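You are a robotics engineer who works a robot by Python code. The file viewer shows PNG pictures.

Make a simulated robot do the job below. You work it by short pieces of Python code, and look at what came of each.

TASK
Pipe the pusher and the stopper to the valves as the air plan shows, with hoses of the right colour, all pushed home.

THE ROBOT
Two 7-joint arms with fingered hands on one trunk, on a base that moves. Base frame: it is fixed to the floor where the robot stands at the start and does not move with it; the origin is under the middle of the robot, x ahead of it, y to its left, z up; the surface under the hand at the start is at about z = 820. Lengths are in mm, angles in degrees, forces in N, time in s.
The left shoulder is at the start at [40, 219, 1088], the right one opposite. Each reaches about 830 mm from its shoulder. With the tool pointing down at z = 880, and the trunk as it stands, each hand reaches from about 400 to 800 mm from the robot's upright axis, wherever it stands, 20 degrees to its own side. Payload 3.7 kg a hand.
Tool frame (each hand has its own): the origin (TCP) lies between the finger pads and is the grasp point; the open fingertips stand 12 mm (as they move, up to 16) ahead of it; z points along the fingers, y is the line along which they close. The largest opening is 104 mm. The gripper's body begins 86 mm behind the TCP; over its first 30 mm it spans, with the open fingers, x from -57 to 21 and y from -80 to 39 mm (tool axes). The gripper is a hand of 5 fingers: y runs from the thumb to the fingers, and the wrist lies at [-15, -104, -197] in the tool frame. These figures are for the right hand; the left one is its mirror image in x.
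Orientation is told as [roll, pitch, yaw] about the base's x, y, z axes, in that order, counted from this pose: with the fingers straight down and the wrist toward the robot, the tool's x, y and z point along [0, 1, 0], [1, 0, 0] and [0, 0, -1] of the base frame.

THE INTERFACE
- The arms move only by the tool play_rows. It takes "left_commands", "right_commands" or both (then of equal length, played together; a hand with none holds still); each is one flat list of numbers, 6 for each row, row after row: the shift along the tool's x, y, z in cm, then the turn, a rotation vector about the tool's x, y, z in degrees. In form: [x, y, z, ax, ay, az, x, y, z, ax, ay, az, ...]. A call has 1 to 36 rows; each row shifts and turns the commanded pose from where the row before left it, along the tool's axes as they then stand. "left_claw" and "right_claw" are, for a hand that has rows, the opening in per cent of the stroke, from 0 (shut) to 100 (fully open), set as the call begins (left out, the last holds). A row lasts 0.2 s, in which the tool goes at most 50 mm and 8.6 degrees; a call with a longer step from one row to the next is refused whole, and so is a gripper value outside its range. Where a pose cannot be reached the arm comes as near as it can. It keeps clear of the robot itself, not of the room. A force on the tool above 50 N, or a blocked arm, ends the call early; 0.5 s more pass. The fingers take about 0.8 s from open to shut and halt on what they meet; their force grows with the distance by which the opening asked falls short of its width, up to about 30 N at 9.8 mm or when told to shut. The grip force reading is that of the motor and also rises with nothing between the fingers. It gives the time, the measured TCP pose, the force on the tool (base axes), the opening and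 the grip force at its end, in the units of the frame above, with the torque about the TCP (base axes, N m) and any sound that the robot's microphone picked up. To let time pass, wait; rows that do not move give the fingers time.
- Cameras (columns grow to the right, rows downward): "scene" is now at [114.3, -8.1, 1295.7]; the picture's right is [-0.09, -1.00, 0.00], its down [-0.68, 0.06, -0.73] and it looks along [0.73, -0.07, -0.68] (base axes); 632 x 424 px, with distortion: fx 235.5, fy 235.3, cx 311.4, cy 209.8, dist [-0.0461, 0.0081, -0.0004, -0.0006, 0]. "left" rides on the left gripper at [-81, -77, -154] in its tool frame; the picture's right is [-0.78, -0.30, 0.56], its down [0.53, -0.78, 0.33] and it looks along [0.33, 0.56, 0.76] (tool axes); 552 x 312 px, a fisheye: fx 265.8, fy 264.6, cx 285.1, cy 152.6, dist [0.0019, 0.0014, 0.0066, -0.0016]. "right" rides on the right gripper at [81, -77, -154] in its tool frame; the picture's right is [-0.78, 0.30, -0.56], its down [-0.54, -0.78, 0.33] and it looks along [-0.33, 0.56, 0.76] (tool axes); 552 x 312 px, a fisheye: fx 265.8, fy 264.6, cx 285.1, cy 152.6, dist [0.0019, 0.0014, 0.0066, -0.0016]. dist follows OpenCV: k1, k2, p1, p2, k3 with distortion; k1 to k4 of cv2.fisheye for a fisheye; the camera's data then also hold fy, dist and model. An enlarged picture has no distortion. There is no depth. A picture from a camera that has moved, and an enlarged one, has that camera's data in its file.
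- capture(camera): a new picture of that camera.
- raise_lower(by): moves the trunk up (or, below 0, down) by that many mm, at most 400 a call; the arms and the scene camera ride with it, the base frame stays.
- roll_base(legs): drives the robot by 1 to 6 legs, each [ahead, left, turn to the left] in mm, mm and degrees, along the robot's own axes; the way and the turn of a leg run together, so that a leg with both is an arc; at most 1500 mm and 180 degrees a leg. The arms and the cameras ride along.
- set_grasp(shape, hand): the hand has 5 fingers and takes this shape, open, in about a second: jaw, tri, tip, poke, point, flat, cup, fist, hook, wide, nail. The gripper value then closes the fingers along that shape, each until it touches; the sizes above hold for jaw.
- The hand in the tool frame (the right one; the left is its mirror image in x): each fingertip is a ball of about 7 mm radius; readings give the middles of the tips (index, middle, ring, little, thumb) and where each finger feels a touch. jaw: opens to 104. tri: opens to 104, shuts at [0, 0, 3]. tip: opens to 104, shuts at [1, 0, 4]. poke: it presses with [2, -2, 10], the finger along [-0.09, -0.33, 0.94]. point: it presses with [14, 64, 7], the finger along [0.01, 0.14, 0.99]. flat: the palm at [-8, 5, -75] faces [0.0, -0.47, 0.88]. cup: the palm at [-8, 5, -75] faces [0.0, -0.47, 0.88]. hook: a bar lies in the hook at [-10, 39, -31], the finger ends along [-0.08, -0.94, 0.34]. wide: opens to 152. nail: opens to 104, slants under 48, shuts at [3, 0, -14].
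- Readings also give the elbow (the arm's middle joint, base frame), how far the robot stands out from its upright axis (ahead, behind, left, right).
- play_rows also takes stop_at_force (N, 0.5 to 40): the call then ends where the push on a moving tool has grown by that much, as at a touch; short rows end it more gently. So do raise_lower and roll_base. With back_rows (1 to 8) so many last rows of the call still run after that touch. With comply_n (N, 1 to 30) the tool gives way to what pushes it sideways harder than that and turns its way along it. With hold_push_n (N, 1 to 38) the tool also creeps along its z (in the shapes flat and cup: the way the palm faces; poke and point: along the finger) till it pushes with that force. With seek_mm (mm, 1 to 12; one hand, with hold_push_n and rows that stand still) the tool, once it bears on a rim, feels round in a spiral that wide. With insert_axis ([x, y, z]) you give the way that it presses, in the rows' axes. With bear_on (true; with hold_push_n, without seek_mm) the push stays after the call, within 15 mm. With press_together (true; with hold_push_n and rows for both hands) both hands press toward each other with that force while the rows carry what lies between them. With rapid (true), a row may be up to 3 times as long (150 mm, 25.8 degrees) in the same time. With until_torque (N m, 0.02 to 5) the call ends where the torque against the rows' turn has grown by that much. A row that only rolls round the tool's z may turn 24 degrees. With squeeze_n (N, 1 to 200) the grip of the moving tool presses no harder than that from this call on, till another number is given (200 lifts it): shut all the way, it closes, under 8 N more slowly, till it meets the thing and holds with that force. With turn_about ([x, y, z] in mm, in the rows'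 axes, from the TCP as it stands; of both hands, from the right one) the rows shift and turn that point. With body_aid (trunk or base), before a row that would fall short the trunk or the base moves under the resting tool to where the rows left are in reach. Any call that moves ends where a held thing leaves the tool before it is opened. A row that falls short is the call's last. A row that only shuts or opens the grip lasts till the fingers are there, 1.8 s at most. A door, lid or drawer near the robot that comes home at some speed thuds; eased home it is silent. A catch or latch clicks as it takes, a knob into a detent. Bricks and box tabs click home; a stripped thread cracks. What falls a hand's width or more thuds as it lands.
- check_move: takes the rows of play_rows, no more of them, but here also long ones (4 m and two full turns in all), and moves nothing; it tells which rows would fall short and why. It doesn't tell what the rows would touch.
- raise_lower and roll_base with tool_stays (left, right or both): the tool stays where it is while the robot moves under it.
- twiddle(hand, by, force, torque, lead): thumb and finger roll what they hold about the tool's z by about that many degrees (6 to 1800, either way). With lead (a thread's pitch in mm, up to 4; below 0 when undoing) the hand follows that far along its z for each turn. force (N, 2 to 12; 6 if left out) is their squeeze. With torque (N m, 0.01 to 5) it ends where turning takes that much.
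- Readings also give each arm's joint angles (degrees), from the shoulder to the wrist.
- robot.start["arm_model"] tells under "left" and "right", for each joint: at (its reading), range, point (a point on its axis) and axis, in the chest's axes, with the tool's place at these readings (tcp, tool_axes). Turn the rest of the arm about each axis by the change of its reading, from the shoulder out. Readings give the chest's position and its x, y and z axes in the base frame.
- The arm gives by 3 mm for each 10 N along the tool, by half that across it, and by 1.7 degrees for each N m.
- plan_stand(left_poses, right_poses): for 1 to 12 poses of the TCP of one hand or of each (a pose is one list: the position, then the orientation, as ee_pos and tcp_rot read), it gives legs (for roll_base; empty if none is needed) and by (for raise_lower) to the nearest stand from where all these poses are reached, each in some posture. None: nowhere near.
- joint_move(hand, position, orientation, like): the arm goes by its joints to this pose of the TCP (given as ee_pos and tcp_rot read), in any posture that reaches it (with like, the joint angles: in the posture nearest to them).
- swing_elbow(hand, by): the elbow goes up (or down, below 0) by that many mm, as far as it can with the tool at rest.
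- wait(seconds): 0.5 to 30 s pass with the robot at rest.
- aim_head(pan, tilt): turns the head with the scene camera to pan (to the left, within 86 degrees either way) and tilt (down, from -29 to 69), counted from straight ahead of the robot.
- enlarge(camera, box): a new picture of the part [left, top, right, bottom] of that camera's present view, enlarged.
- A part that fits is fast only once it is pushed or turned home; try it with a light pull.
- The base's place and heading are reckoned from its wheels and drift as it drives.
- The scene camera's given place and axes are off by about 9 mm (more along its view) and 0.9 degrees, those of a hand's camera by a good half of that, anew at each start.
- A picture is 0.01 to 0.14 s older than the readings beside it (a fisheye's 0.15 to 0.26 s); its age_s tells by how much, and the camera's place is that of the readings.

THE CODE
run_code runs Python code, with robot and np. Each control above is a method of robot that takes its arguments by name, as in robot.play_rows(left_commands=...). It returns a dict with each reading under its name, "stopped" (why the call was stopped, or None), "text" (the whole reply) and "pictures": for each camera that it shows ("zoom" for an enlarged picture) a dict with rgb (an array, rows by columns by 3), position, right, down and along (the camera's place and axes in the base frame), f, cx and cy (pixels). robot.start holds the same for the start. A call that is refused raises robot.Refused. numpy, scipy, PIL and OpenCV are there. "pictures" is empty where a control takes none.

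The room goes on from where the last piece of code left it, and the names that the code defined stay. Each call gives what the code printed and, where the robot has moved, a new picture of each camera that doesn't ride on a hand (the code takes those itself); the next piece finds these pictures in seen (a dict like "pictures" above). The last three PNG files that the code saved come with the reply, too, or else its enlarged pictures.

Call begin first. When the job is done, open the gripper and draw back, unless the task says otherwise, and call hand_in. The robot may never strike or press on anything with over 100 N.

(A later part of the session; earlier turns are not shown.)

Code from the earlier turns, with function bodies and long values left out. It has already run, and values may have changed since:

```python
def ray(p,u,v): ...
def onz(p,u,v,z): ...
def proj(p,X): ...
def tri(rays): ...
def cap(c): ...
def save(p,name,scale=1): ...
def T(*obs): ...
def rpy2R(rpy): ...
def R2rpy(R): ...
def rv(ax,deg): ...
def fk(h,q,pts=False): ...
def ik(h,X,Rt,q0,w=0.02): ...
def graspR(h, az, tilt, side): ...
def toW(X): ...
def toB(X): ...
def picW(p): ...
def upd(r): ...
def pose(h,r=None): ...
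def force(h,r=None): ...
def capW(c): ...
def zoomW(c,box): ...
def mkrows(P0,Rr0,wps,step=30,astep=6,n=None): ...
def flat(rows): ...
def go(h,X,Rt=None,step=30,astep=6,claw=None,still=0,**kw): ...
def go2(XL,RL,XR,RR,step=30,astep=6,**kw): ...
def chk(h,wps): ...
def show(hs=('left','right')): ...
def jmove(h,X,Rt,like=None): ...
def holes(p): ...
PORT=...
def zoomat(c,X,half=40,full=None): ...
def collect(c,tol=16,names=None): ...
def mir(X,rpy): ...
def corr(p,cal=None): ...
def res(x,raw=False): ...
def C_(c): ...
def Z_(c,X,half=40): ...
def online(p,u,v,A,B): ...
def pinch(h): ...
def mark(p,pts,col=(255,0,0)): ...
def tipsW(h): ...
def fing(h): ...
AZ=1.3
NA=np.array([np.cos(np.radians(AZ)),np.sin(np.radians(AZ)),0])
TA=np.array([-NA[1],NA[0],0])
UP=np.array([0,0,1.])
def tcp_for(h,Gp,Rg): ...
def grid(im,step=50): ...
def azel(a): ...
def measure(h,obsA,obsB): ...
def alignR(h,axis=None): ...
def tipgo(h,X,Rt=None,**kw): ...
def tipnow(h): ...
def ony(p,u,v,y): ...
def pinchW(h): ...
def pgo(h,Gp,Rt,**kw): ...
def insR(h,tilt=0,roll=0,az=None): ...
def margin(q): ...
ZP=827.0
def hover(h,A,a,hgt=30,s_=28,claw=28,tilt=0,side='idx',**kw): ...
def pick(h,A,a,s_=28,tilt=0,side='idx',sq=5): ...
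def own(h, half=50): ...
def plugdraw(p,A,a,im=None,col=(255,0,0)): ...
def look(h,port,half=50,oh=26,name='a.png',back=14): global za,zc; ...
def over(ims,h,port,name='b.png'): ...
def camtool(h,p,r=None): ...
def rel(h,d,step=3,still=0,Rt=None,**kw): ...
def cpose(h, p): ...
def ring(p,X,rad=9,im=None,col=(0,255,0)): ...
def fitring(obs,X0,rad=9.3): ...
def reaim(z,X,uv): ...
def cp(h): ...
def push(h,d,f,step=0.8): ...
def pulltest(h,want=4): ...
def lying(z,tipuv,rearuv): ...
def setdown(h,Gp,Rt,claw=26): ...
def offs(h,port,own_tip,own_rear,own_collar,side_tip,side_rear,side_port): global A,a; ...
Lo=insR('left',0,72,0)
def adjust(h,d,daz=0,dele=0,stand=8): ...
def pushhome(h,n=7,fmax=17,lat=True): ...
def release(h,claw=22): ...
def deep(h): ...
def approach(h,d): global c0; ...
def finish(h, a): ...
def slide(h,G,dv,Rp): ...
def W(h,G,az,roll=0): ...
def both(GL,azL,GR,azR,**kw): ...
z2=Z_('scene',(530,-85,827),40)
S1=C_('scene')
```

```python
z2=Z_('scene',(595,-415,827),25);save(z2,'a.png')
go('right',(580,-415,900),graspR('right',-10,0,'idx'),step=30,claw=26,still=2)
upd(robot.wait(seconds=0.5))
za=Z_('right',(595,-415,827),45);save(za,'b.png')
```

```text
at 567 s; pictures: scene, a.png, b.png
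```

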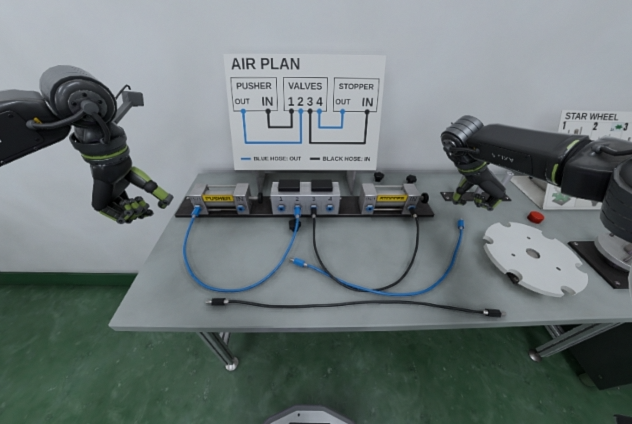

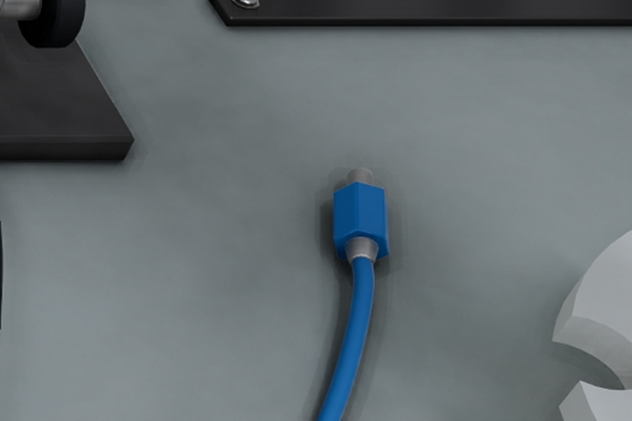

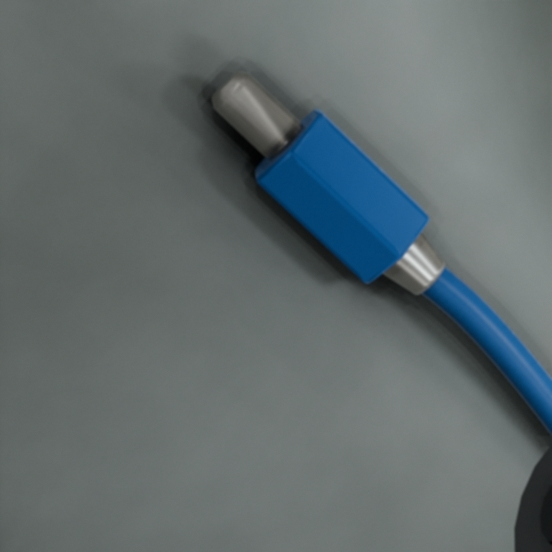

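```python
A,a=lying(za,(225,90),(435,281))
za=hover('right',A,a,hgt=30,claw=26)
ok=pick('right',A,a,s_=29)
if ok: upd(robot.play_rows(right_commands=[0]*6*4,right_claw=0,squeeze_n=12));fing('right')
print(deep('right'))
wp=[W('right',(585,-440,900),-35,0),W('right',(555,-510,960),-60,10),W('right',(530,-590,1000),-70,15)]
print(chk('right',wp).split('\n')[0][:400])
if ok and deep('right'):
    go('right',*wp[0],step=10,astep=4);go('right',*wp[1],step=10,astep=4,stop_at_force=3);show(['right']);fing('right')
save(corr(zoomW('scene',[270,200,400,300])),'a.png')
```

```text
tip [ 614.2 -437.6  827. ] rear [ 569.2 -418.2  827. ] len 49.0 az -23.4
right [ 584.9 -426.8  841.4] rpy [  -0.2   -0.1 -113.4] F [ 0.1 -0.1  0.3] w 27.2 gf 0.0 q [96.3, 27.8, -123.6, 42.0, -93.4, 95.5, -55.1]
STOPPED: stopped in row 9 (right hand): the force on the tool changed by as much as was asked; the commanded pose now lies on the row's line, as far along as the tool got
touch: pinch [ 585.5 -425.3  828.7] want [ 586.6 -425.7  827. ]
tips [1.5, 21.5, -13.9] [2.3, -21.6, -14.2] touch [[5.5, 17.0, -7.7], None, None, None, None]
[ 586.6 -424.8  826. ] [-0.6  0.5  1.8]
tips [1.5, 21.5, -13.9] [2.3, -21.6, -14.2] touch [[5.5, 16.7, -6.9], None, None, None, None]
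shut [ 588.3 -423.7  826.1] 12.5 4.8
tips [3.1, 12.9, -13.7] [3.1, -15.4, -14.7] touch [[3.4, 11.4, -12.6], None, None, None, [4.0, -9.4, -13.9]]
lift [ 589.  -425.9  836.6] 12.3 4.7
tips [3.1, 12.9, -13.7] [3.1, -15.4, -14.7] touch [[3.0, 7.8, -14.4], None, None, None, [3.7, -9.8, -14.4]]
tips [3.5, 11.5, -14.9] [3.1, -15.4, -14.7] touch [[3.6, 7.4, -14.6], None, None, None, [2.8, -9.6, -12.6]]
True
right hand would fall short: row 2, 3 (row 2: the arm is stretched; short by 24.0 mm and 7.0 degrees; no clear posture reaches the last pose from here; it does with the base 100.0 mm ahead and 0.0 to the left; it does with the tool turned by [-20.0, -22.0, -6.0] degrees about the base axes; with body_aid the robot looks for a place from which the rows are in reach)
right [ 558.8 -490.2  933.6] rpy [   0.5    8.3 -145. ] F [ 1.   0.2 -0.4] w 10.0 gf 12.1 q [97.5, 24.1, -119.2, 8.1, -87.2, 109.7, -56.7]
tips [5.0, 11.0, -13.7] [3.5, -13.9, -15.6] touch [[4.2, 7.5, -15.1], None, None, None, [4.6, -8.3, -12.8]]
at 584 s; pictures: scene, a.png
```

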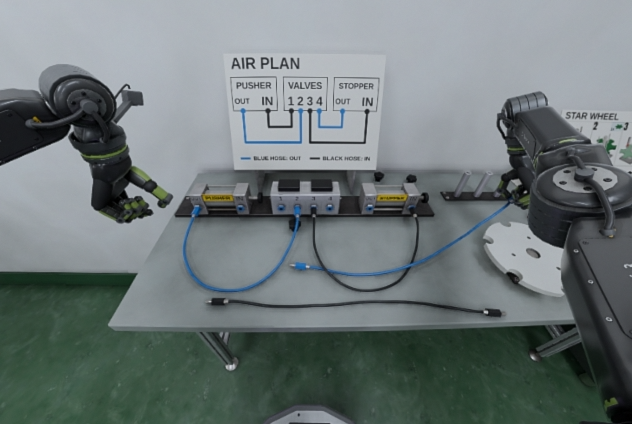

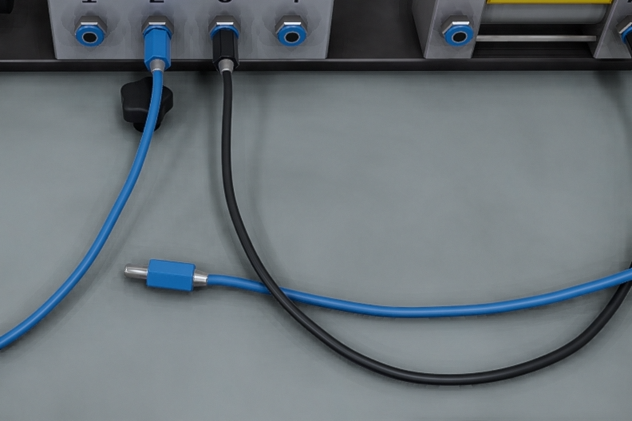

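```python
wp=[W('right',(545,-500,965),-60,35),W('right',(525,-560,985),-68,55),W('right',(520,-625,1000),-70,60)]
c=chk('right',wp);print(c.split('\n')[0][:400])
if c.startswith('every'):
    for w_ in wp:
        r=go('right',*w_,step=8,astep=4)
        print(force('right'))
    show(['right']);fing('right')
upd(robot.wait(seconds=0.5))
z2=corr(zoomW('scene',[290,200,420,300]));save(z2,'a.png')
```

```text
every row is in reach
[-0.6 -0.6  0.5]
[-0.4  0.1  0.1]
[-0.   0.4  0.2]
right [ 531.4 -617.1  991.9] rpy [  -0.2   60.  -160.6] F [-0.   0.4  0.2] w 9.7 gf 11.7 q [110.1, 70.8, -100.9, 48.5, -75.0, 83.4, -42.1]
tips [3.6, 11.7, -14.3] [4.2, -13.9, -16.4] touch [[3.5, 7.5, -14.6], None, None, None, [4.3, -7.9, -14.0]]
at 592 s; pictures: scene, a.png
```

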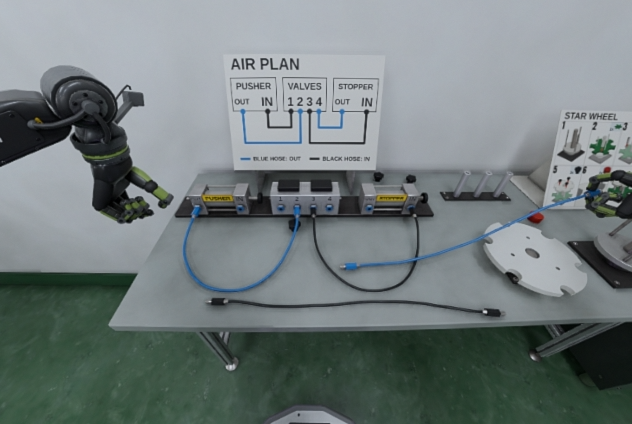

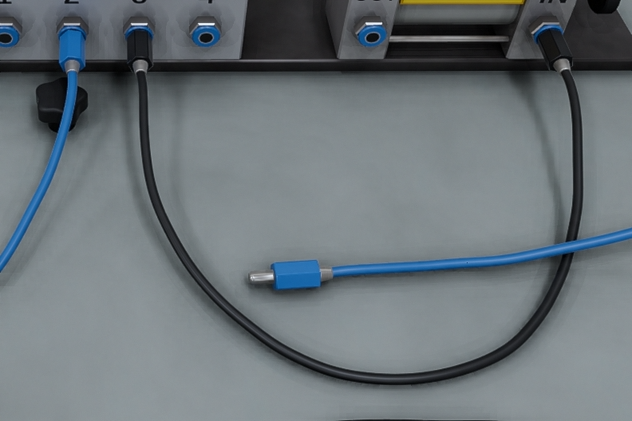

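```python
A,a=lying(z2,(250,278),(332,273));G=A-a*28
print('C',[onz(z2,*uv,824) for uv in [(200,280),(250,327),(300,360),(380,379)]])
for side in('idx','lit'):
    Rg=graspR('left',azel(a)[0],0,side);Rm=graspR('left',40 if side=='idx' else -60,0,'idx')
    print(side,chk('left',[(tcp_for('left',(450,100,930),Rm),Rm),(tcp_for('left',G+UP*60,Rg),Rg),(tcp_for('left',G,Rg),Rg)]).split('\n')[0][:400])
```

```text
tip [441.3 -64.6 827. ] rear [ 445.4 -112.3  827. ] len 47.8 az 95.0
C [array([441.6, -36.2, 824. ]), array([411.5, -62.4, 824. ]), array([391.8, -87.6, 824. ]), array([ 381.3, -128.7,  824. ])]
idx every row is in reach
lit every row is in reach
at 592 s; pictures: scene
```

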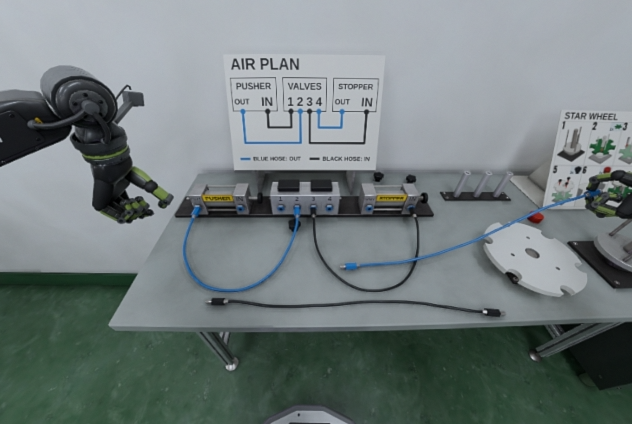

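```python
go('left',tcp_for('left',(450,100,930),graspR('left',40,0,'idx')),graspR('left',40,0,'idx'),step=35,claw=26)
go('left',tcp_for('left',G+UP*75,graspR('left',92,0,'idx')),graspR('left',92,0,'idx'),step=25)
za=hover('left',A,a,hgt=40,claw=26)
if za is not None: save(plugdraw(za,A,a),'a.png')
```

```text
left [441.9 -95.3 852.5] rpy [   0.4    0.  -175.1] F [ 0.  -0.2 -0.2] w 28.0 gf 0.1 q [88.7, -17.3, -100.7, 31.0, -51.6, 105.5, 55.2]
at 600 s; pictures: scene, a.png
```

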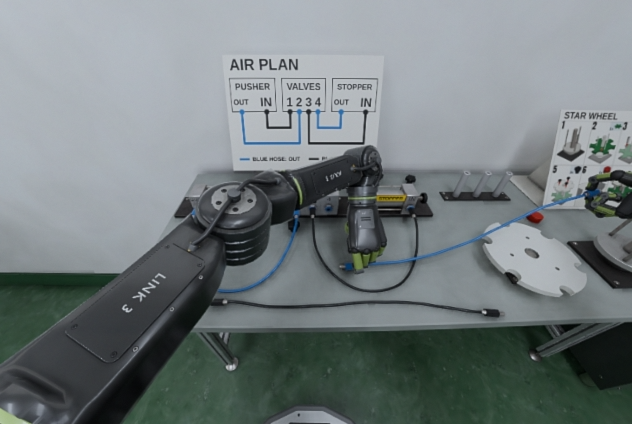

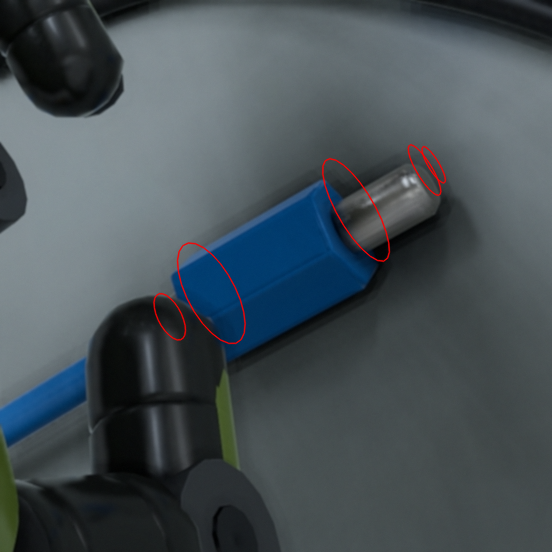

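```python
A2=onz(za,428,187,ZP);print(A2-A)
ok=pick('left',A2,a,s_=28)
if ok: upd(robot.play_rows(left_commands=[0]*6*4,left_claw=0,squeeze_n=12));fing('left')
print(deep('left'))
def both2(wl,wr,**kw): return go2(wl[0],wl[1],wr[0],wr[1],step=10,astep=4,**kw)
if ok and deep('left'):
    both2(W('left',(447,-85,882),90),W('right',(525,-590,990),-68,55))
    both2(W('left',(450,-10,882),78),W('right',(560,-490,940),-50,25))
    both2(W('left',(452,32,870),72),W('right',(588,-432,885),-25,0))
    show();fing('left');fing('right')
```

```text
[ 2.7 -1.8  0. ]
STOPPED: stopped in row 8 (left hand): the force on the tool changed by as much as was asked; the commanded pose now lies on the row's line, as far along as the tool got
touch: pinch [446.2 -96.4 827.8] want [446.4 -94.7 827. ]
tips [-2.2, 21.0, -13.7] [-1.6, -22.0, -15.0] touch [[-6.0, 17.4, -7.1], None, None, None, None]
[448.4 -95.4 828.1] [-0.3  0.9  2.8]
tips [-2.2, 21.0, -13.7] [-1.6, -22.0, -15.0] touch [[-5.6, 18.0, -6.9], None, None, None, None]
shut [448.1 -93.8 827.6] 10.9 4.8
tips [-3.5, 11.8, -14.3] [-3.3, -15.3, -14.9] touch [[-5.0, 9.9, -11.6], None, None, None, [-2.5, -8.3, -14.0]]
lift [447.4 -93.2 837.3] 10.4 4.8
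tips [-4.0, 12.4, -13.3] [-3.3, -15.3, -14.9] touch [[-3.9, 7.2, -15.0], None, None, None, [-2.8, -8.5, -13.0]]
tips [-2.6, 11.1, -12.5] [-2.0, -13.9, -15.2] touch [[-2.9, 7.2, -13.5], None, None, None, [-2.0, -8.4, -13.7]]
True
left [452.   30.8 855.4] rpy [ -0.1  -0.2 162. ] F [-0.7  0.1  0.8] w 8.4 gf 11.7 q [92.1, 1.3, -102.7, 56.1, -59.0, 110.5, 38.3]
right [ 584.5 -430.1  872.8] rpy [   0.     0.2 -115.2] F [ 0.3  1.  -0.9] w 9.7 gf 11.6 q [98.2, 28.6, -120.1, 42.0, -95.6, 99.7, -55.2]
tips [-2.6, 11.1, -12.5] [-2.0, -13.9, -15.2] touch [[-3.3, 7.3, -13.8], None, None, None, [-1.6, -9.3, -13.8]]
tips [4.5, 11.3, -14.0] [3.4, -13.8, -14.7] touch [[2.9, 6.5, -13.8], None, None, None, [3.4, -8.8, -14.4]]
at 617 s; pictures: scene
```

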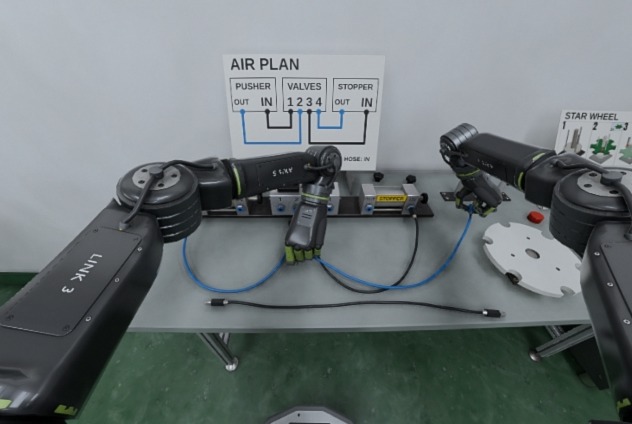

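```python
both2(W('left',(441,28,846),76),W('right',(588,-432,846),-25,0))
setdown('right',(588,-432),graspR('right',-25,0,'idx'))
setdown('left',(441,28),graspR('left',76,0,'idx'))
rel('left',[-5,10,45],step=15)
go('left',(450,300,990),insR('left',0,30,0),step=40)
go('right',(480,-400,990),insR('right',0,30,0),step=30,still=2)
upd(robot.wait(seconds=0.5))
z2=Z_('scene',(450,10,827),35);save(z2,'a.png')
```

```text
STOPPED: stopped in row 9 (right hand): the force on the tool changed by as much as was asked; the commanded pose now lies on the row's line, as far along as the tool got
down [ 587.6 -432.4  828.9]
STOPPED: stopped in row 9 (left hand): the force on the tool changed by as much as was asked; the commanded pose now lies on the row's line, as far along as the tool got
down [439.   28.1 828.1]
at 639 s; pictures: scene, a.png
```

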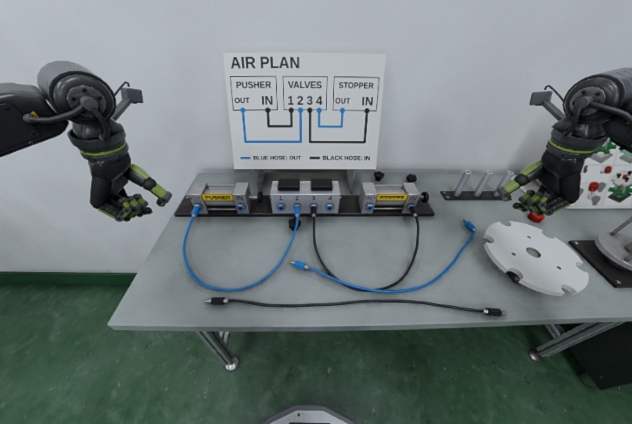

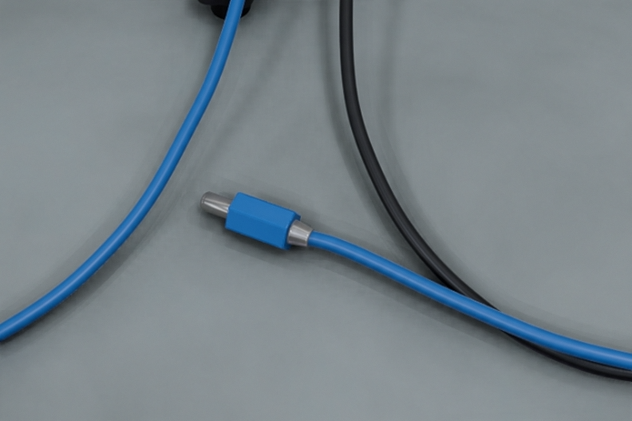

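```python
A,a=lying(z2,(204,200),(309,236));G=A-a*28
Rg=graspR('right',azel(a)[0],0,'idx')
go('right',tcp_for('right',(450,-120,940),graspR('right',45,0,'idx')),graspR('right',45,0,'idx'),step=35,claw=26)
go('right',tcp_for('right',G+UP*80,Rg),Rg,step=25)
za=hover('right',A,a,hgt=40,claw=26)
if za is not None: save(plugdraw(za,A,a),'a.png');save(C_('right'),'b.png',1.5)
```

```text
tip [452.8  54.8 827. ] rear [436.4  12.2 827. ] len 45.6 az 69.0
right [442.6  27.7 852.1] rpy [  0.3   0.  -21.1] F [-0.3 -0.1 -0.3] w 27.6 gf 0.0 q [104.2, 4.4, -110.7, 105.3, -113.2, 87.1, -55.2]
at 645 s; pictures: scene, a.png, b.png
```

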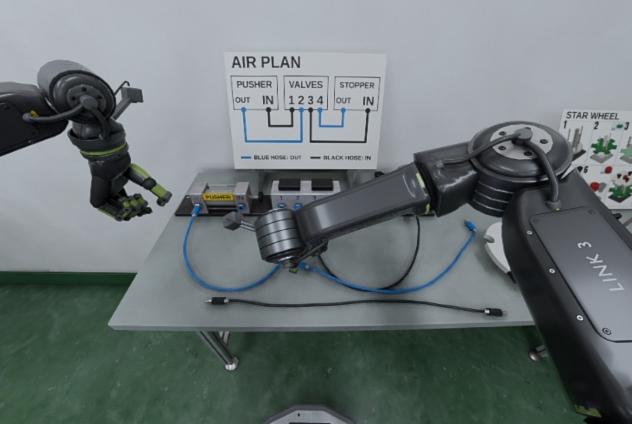

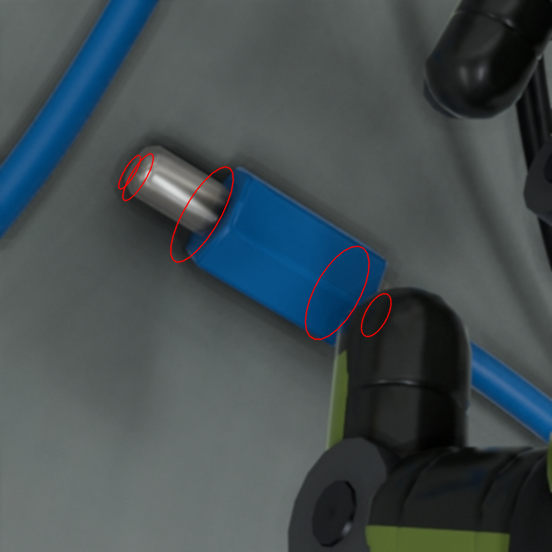

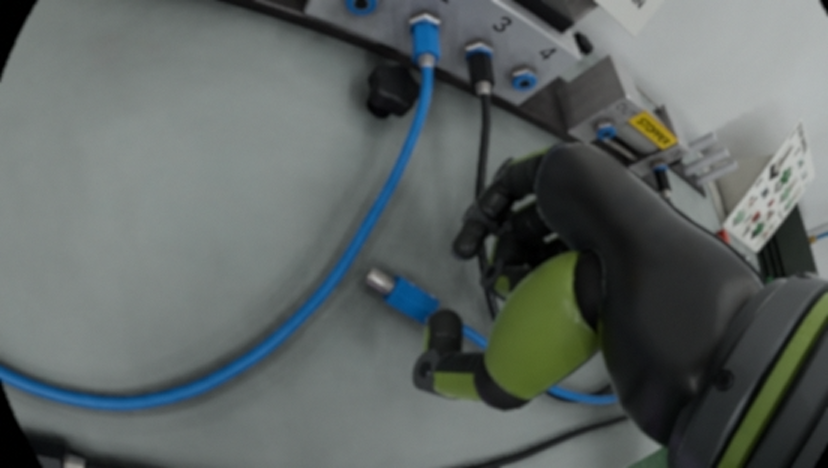

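```python
A2=onz(za,137,168,ZP);print(A2-A)
ok=pick('right',A2,a,s_=28)
if ok and deep('right'):
    upd(robot.play_rows(right_commands=[0]*6*5,right_claw=0,squeeze_n=14));fing('right')
    Rr=insR('right',0,35,AZ-4)
    go('right',*W('right',(450,25,885),65),step=10,astep=4)
    go('right',*W('right',(510,-20,892),30,15),step=10,astep=4)
    go('right',*W('right',(550,-47,885),0,32),step=10,astep=4)
    pgo('right',PORT['v4']-NA*43-UP*1.5-TA*0.5,Rr,step=5,astep=4,still=1)
    go('left',(490,175,935),Lo,step=40,still=2)
    upd(robot.wait(seconds=0.5));show();fing('right')
    ims=look('right','v4',back=24,oh=36)
else: save(own('right'),'a.png')
```

```text
[ 0.7 -1.2  0. ]
STOPPED: stopped in row 8 (right hand): the force on the tool changed by as much as was asked; the commanded pose now lies on the row's line, as far along as the tool got
touch: pinch [443.7  25.7 827.9] want [443.7  28.  827. ]
tips [1.4, 21.1, -14.3] [2.4, -20.4, -15.3] touch [[6.6, 15.8, -6.5], None, None, None, None]
[444.2  26.1 827.7] [-0.1  0.6  3.1]
tips [1.6, 20.0, -12.2] [2.4, -20.4, -15.3] touch [[6.7, 15.3, -6.4], None, None, None, None]
shut [441.7  27.  827.7] 12.9 4.8
tips [3.0, 11.1, -13.4] [2.4, -14.8, -15.1] touch [[4.3, 11.3, -13.1], None, None, None, [2.8, -8.6, -14.7]]
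lift [442.4  26.2 834.9] 12.3 5.0
tips [2.1, 13.1, -14.0] [2.4, -14.8, -15.1] touch [[2.6, 7.9, -16.1], None, None, None, [2.9, -9.2, -13.8]]
tips [3.1, 11.0, -14.2] [2.4, -14.1, -14.8] touch [[4.2, 7.3, -14.4], None, None, None, [2.5, -8.5, -13.5]]
left [489.9 173.6 936.1] rpy [ 0.5 71.8 90.5] F [0.1 0.4 0. ] w 27.3 gf 0.2 q [98.7, 58.4, -99.9, 93.9, -55.6, 68.5, -61.4]
right [560.7 -39.6 850. ] rpy [ -0.   34.9 -92.3] F [-0.2 -0.1 -0.2] w 9.0 gf 14.3 q [92.7, 15.8, -97.4, 68.7, -86.5, 86.3, -35.2]
tips [4.3, 11.2, -13.8] [5.1, -13.1, -16.3] touch [[4.0, 6.5, -13.7], None, None, None, [4.5, -7.9, -14.7]]
at 667 s; pictures: scene, a.png
```

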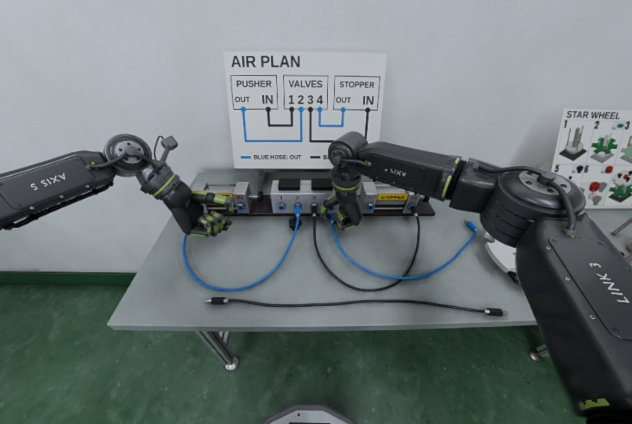

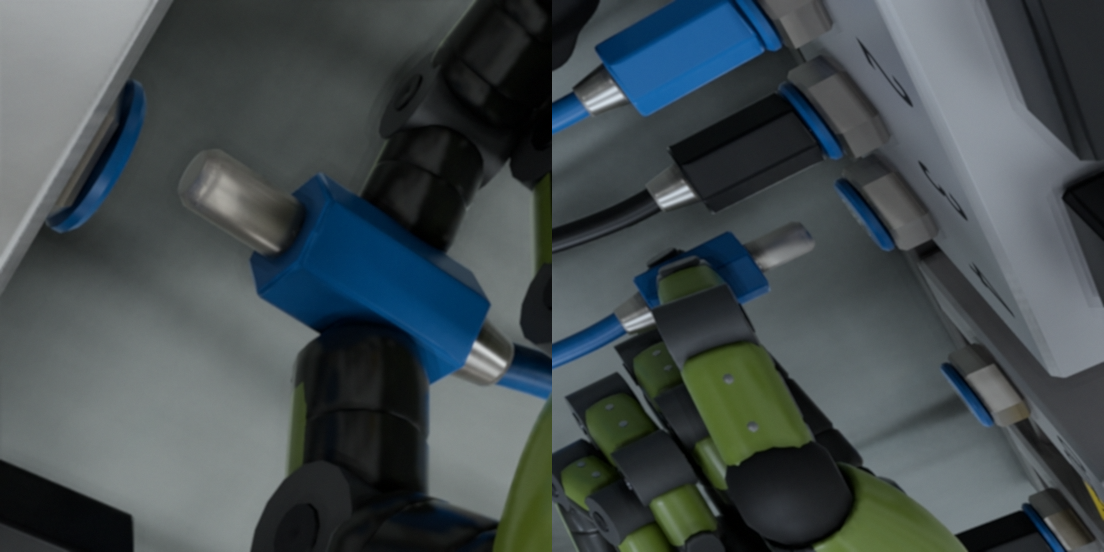

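```python
d=offs('right','v4',(193,176),(503,364),(94,156),(257,235),(69,324),(310,216))
```

```text
pred own [ 96.  173.1] pred side [314.2 216.2]
reaim deg 0.7
reaim deg 0.12
tip [594.8 -48.6 861.1] [0.2 0.2] rear [545.9 -47.3 862.5] [1. 1.] len 48.9 az,el (-1.5, -1.7) in hand [ 34.4  -0.1 -13.5] [100.   1.   3.]
tip-port (n,t,z) [-11.4  -3.1  -3.3]
at 667 s; pictures: a.png
```

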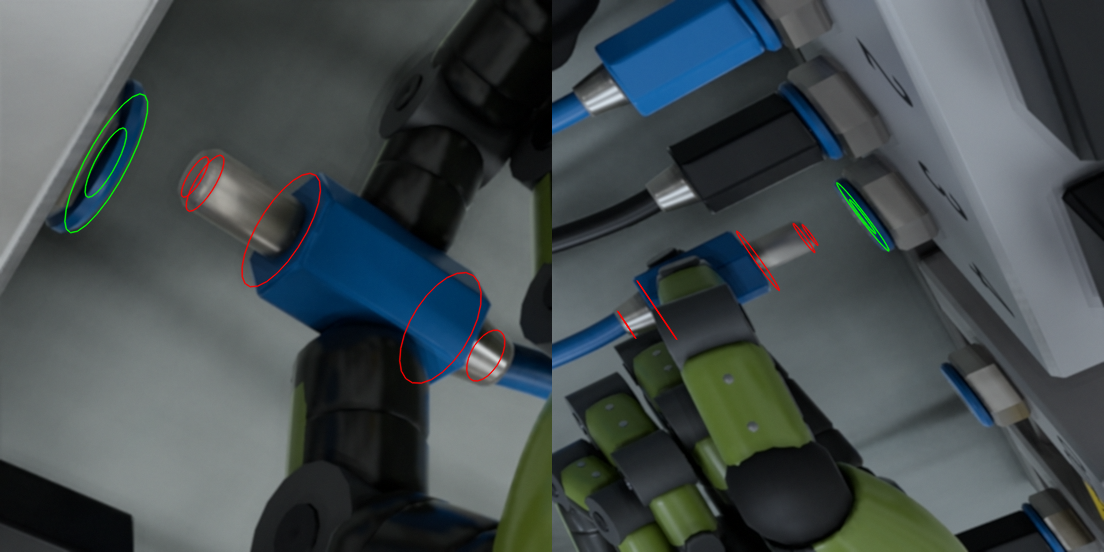

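```python
adjust('right',d,daz=2.3,dele=1.0,stand=9);show(['right']);fing('right')
ims=look('right','v4',back=22,oh=36)
```

```text
right [563.2 -38.3 851.5] rpy [  1.2  34.8 -89.7] F [ 0.   0.  -0.2] w 8.9 gf 13.8 q [93.0, 15.8, -97.4, 69.0, -87.1, 86.0, -36.8]
tips [3.1, 11.0, -14.5] [3.9, -13.3, -15.7] touch [[2.5, 7.1, -14.2], None, None, None, [4.1, -7.4, -15.2]]
at 668 s; pictures: scene, a.png
```

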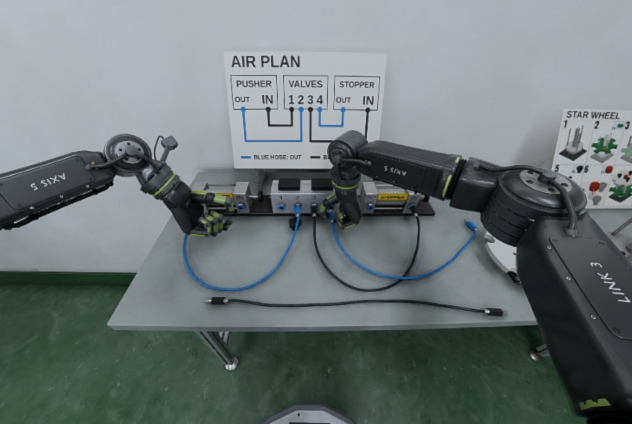

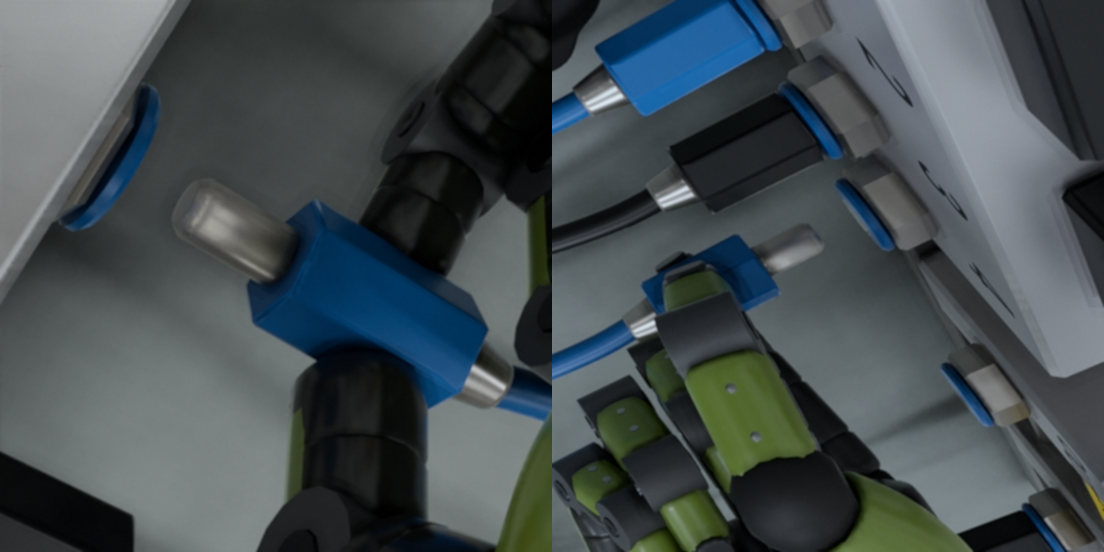

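```python
d=offs('right','v4',(187,206),(502,388),(106,157),(265,236),(76,329),(310,216))
if abs(d[1])<3 and abs(d[2])<3:
    dep=approach('right',d)
    if dep>2.2: snap=finish('right',a)
    ims=look('right','v4',back=20,oh=36,name='b.png')
```

```text
pred own [113. 176.] pred side [314.4 216.2]
reaim deg 0.82
reaim deg 0.13
tip [595.7 -45.3 864. ] [0.1 0.1] rear [546.8 -46.6 864.8] [1. 1.] len 48.9 az,el (1.5, -1.0) in hand [ 32.8  -1.3 -13.7] [100.  -1.   5.]
tip-port (n,t,z) [-10.4   0.2  -0.4]
STOPPED: stopped in row 10 (right hand): the force on the tool changed by as much as was asked; the commanded pose now lies on the row's line, as far along as the tool got
moved [13.4 -0.2  1.5] depth 3.0 F [-1.  -1.  -1.1]
tips [3.1, 11.0, -14.5] [3.2, -14.6, -14.3] touch [[2.3, 7.0, -15.0], None, None, None, [2.5, -8.0, -14.6]]
moved [15.6 -0.3  0.6] F [-3.6 -1.7 -1.6] w 9.4 13.8 []
tips [3.1, 11.0, -14.5] [3.2, -14.6, -14.3] touch [[3.4, 6.8, -13.3], None, None, None, [2.8, -8.2, -15.2]]
tips [2.5, 10.6, -13.4] [3.1, -12.5, -15.6] touch [[2.9, 6.6, -14.3], None, None, None, [4.0, -8.4, -14.5]]
moved [17.4  1.2 -0.4] F [-5.9 -1.4 -0.7] w 8.3 22.0 []
moved [19.1 -1.4 -0.8] F [-8.4 -1.6 -0.6] w 8.2 22.3 []
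moved [19.  -1.3  1. ] F [-10.5  -1.8  -1.3] w 8.2 21.9 []
moved [20.7  0.5 -0.6] F [-13.9  -2.2  -1.2] w 8.1 22.0 []
moved [24.1  0.3  0.3] F [-14.1  -2.   -0.7] w 8.1 21.5 ['heard: snap']
moved [24.5 -0.1 -0.3] F [-12.3  -1.7   0.2] w 8.1 21.9 []
tips [2.6, 10.6, -14.1] [1.4, -12.6, -15.1] touch [[3.1, 7.4, -14.2], None, None, None, [3.6, -8.5, -14.3]]
at 685 s; pictures: scene, a.png, b.png
```

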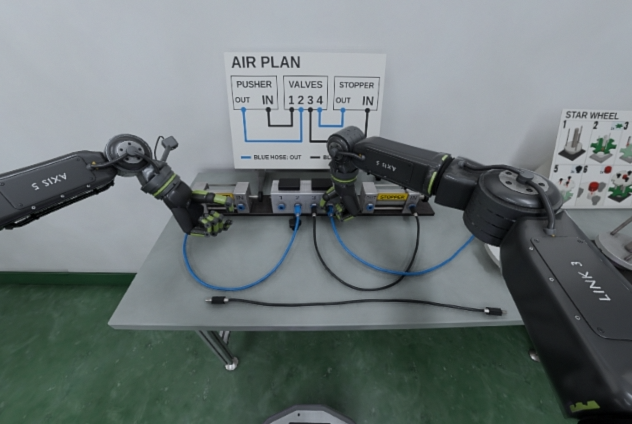

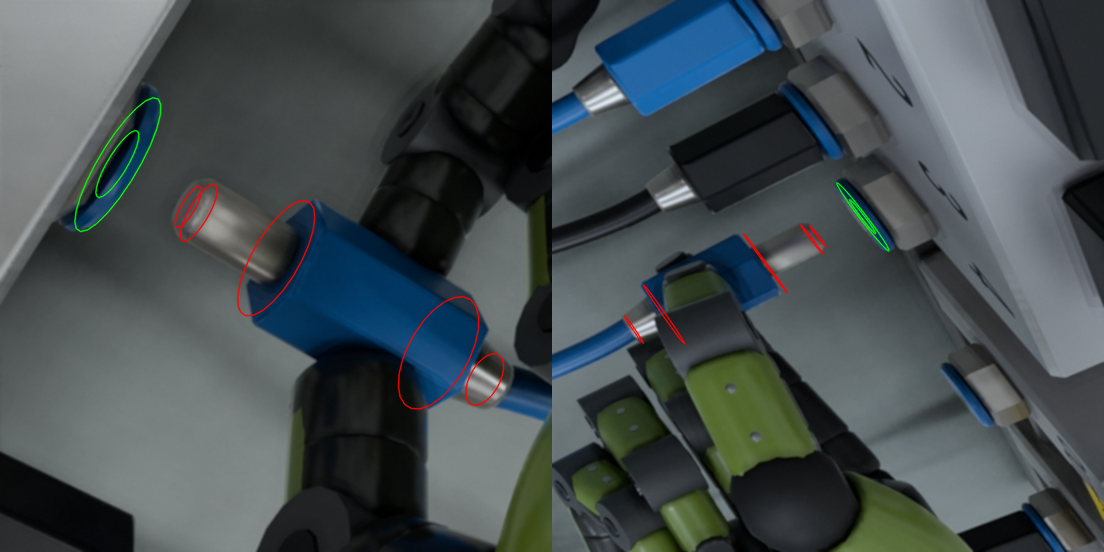

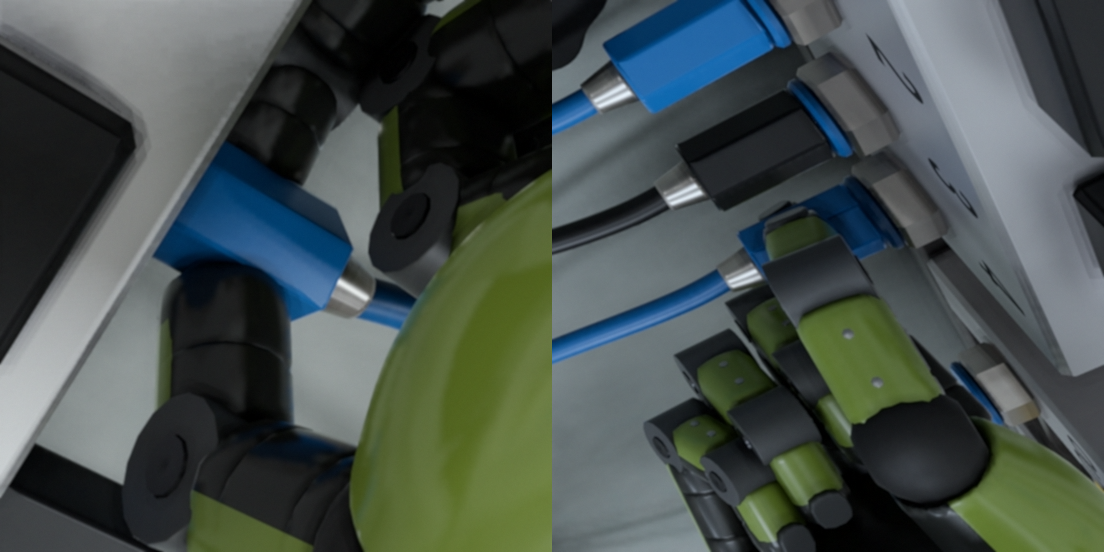

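```python
pulltest('right');release('right')
z=Z_('left',PORT['v4']-NA*18,36);save(z,'c.png')
go('left',(450,330,1010),insR('left',0,40,0),step=40)
go('right',(450,-400,1010),insR('right',0,30,0),step=40,still=2)
upd(robot.wait(seconds=0.5))
zL=corr(zoomW('scene',[170,255,300,325]));save(zL,'a.png');S1=C_('scene');save(S1,'b.png',2)
```

```text
pull [4.1 0.3 0.8] moved [21.7 -0.5  0.5]
tips [3.5, 10.0, -14.9] [3.8, -12.5, -14.6] touch [[3.1, 5.9, -13.5], None, None, None, [3.9, -8.8, -15.3]]
at 700 s; pictures: scene, c.png, a.png, b.png
```

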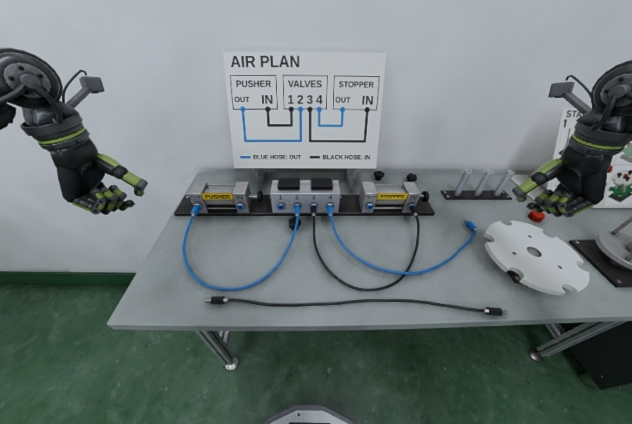

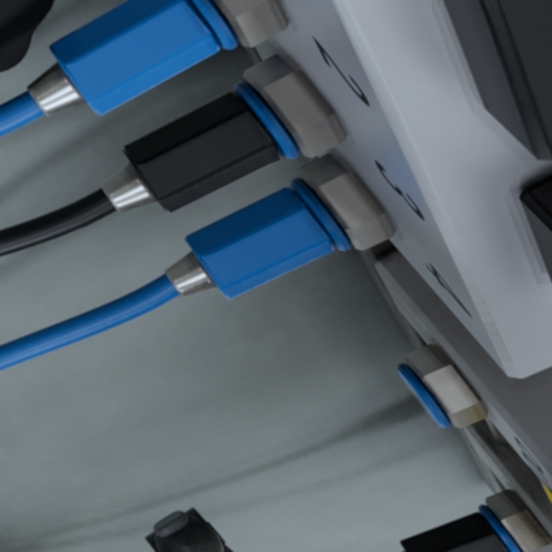

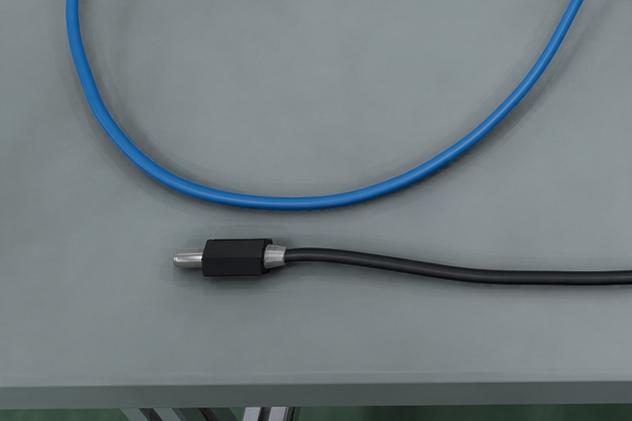

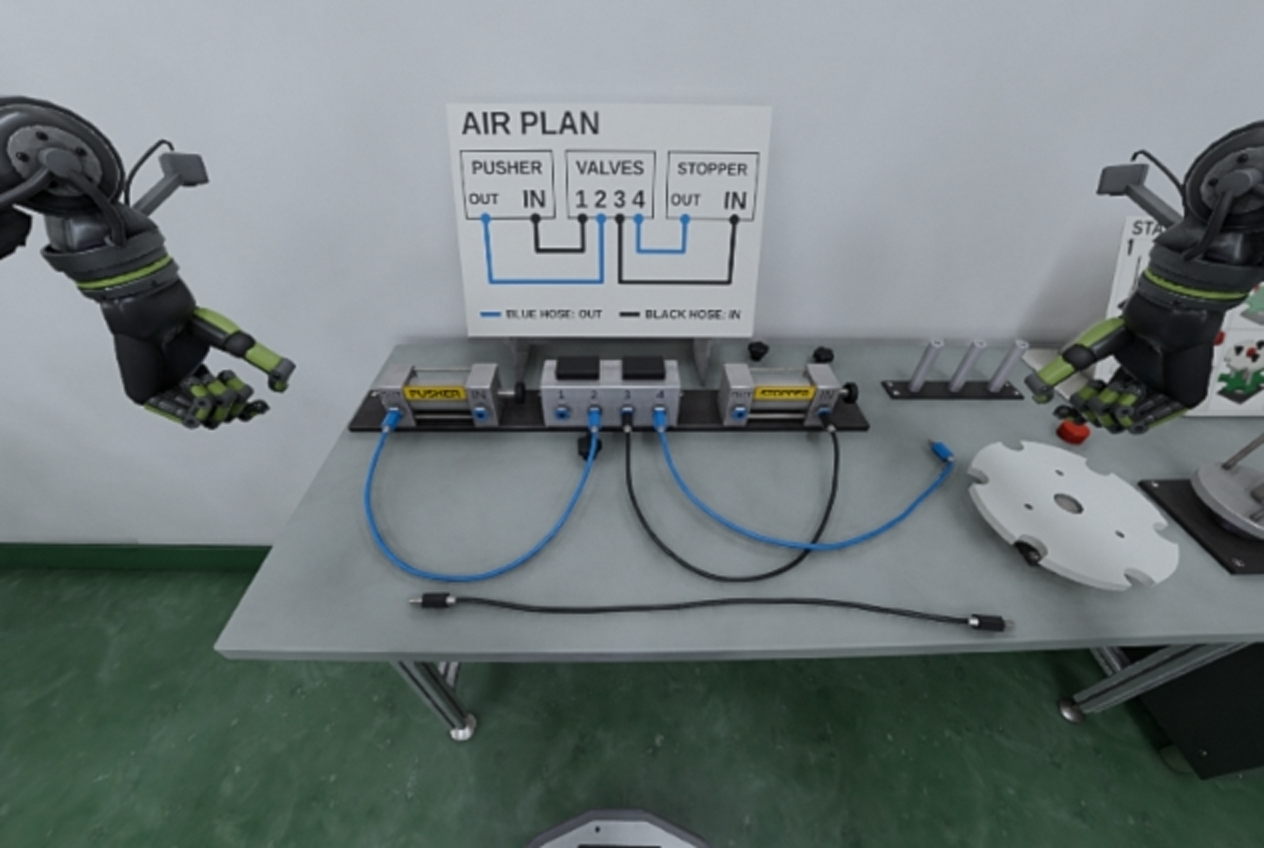

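```python
print('k2L');AL,aL=lying(zL,(175,259),(286,255))
hp=[onz(zL,*uv,823) for uv in [(480,276),(560,279),(620,279)]];print(hp)
print('A',[onz(zL,*uv,823) for uv in [(280,204),(450,157),(520,95)]])
Gh=hp[1].copy();Gh[2]=827
Rg=graspR('left',90,0,'idx')
print(chk('left',[(tcp_for('left',(400,200,930),graspR('left',60,0,'idx')),graspR('left',60,0,'idx')),(tcp_for('left',Gh+UP*60,Rg),Rg),(tcp_for('left',Gh,Rg),Rg),(tcp_for('left',Gh+[0,120,15],Rg),Rg)]).split('\n')[0][:300])
go('left',*W('left',(400,200,930),60),step=35,claw=18)
go('left',tcp_for('left',Gh+UP*45,Rg),Rg,step=25,still=3)
za=Z_('left',Gh,70);save(mark(za,[Gh-UP*4]+hp),'a.png');show(['left'])
```

```text
k2L
tip [348.4 225.4 827. ] rear [350.9 178.  827. ] len 47.5 az 93.0
[array([344.5,  93. , 823. ]), array([343.6,  58.1, 823. ]), array([343.9,  32.1, 823. ])]
A [array([377.1, 188.8, 823. ]), array([402.2, 115.4, 823. ]), array([437.3,  86.4, 823. ])]
every row is in reach
left [343.3  56.6 857.8] rpy [  0.1  -0.2 179.9] F [ 0.  -0.2 -0.1] w 18.9 gf 0.1 q [106.3, 16.9, -117.3, 94.4, -39.8, 82.6, 61.0]
at 706 s; pictures: scene, a.png
```

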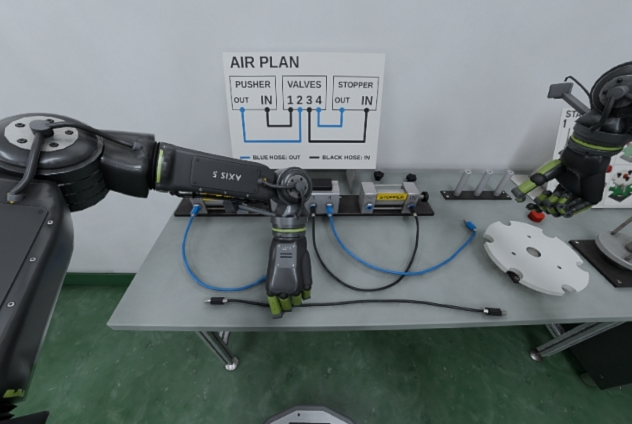

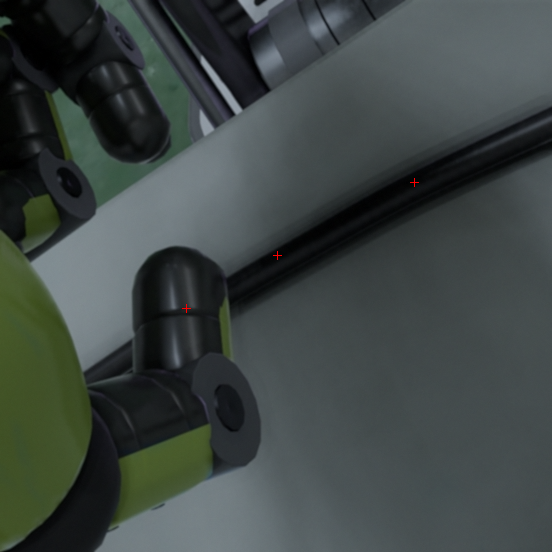

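```python
Xg=tcp_for('left',Gh+[2,0,0],Rg)
go('left',Xg+UP*8,Rg,step=8,still=1)
r=go('left',Xg-UP*4,Rg,step=1.5,stop_at_force=2);print(pinchW('left'));fing('left')
upd(robot.play_rows(left_commands=[0]*6*8,left_claw=0,squeeze_n=5,hold_push_n=3))
rel('left',UP*12,step=4,still=1)
r=rel('left',[2,60,0],step=6,stop_at_force=4)
z1=corr(zoomW('scene',[130,250,270,330]))
save(z1,'a.png');save(own('left'),'b.png')
```

```text
STOPPED: stopped in row 7 (left hand): the force on the tool changed by as much as was asked; the commanded pose now lies on the row's line, as far along as the tool got
[344.7  57.4 827.1]
tips [-3.4, 17.4, -13.7] [-1.9, -18.0, -15.0] touch [[-6.5, 11.3, -7.0], None, None, None, None]
at 716 s; pictures: scene, a.png, b.png
```

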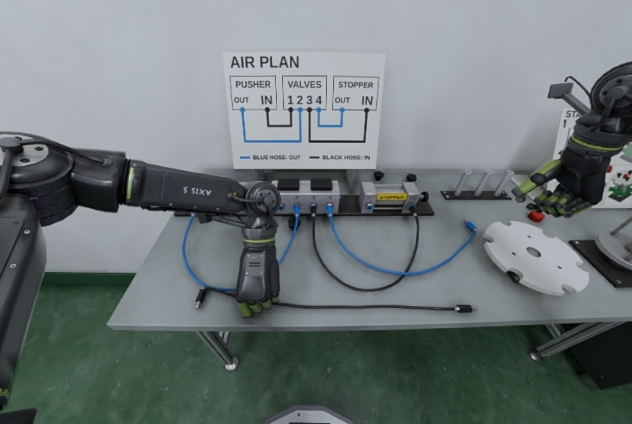

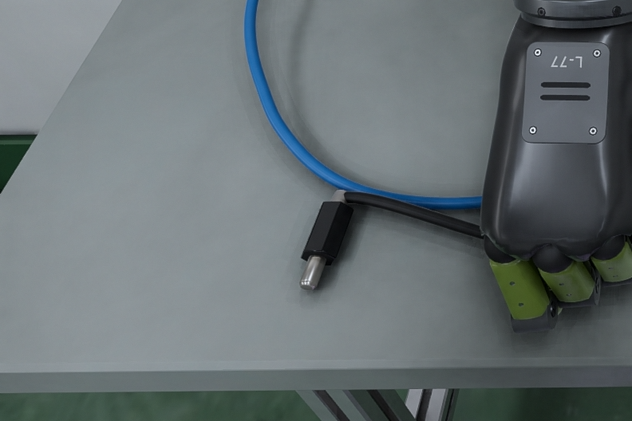

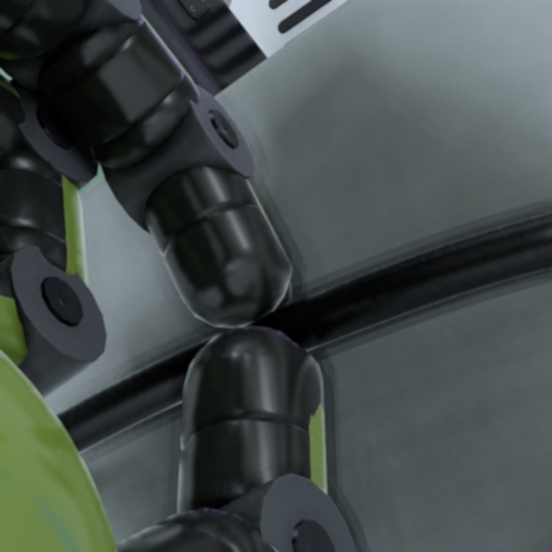

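```python
rel('left',-UP*9,step=2,stop_at_force=1.5)
upd(robot.play_rows(left_commands=[0]*6*4,left_claw=26))
rel('left',UP*70,step=12,still=2)
z1=corr(zoomW('scene',[170,270,250,320]));save(z1,'a.png');save(C_('left'),'b.png',1.5)
for az_ in (150,172,190):
    print(az_,chk('left',[W('left',(360,240,900),130),W('left',(358,243,880),az_),W('left',(358,243,827),az_)]).split('\n')[0][:300])
```

```text
150 every row is in reach
172 every row is in reach
190 every row is in reach
at 720 s; pictures: scene, a.png, b.png
```

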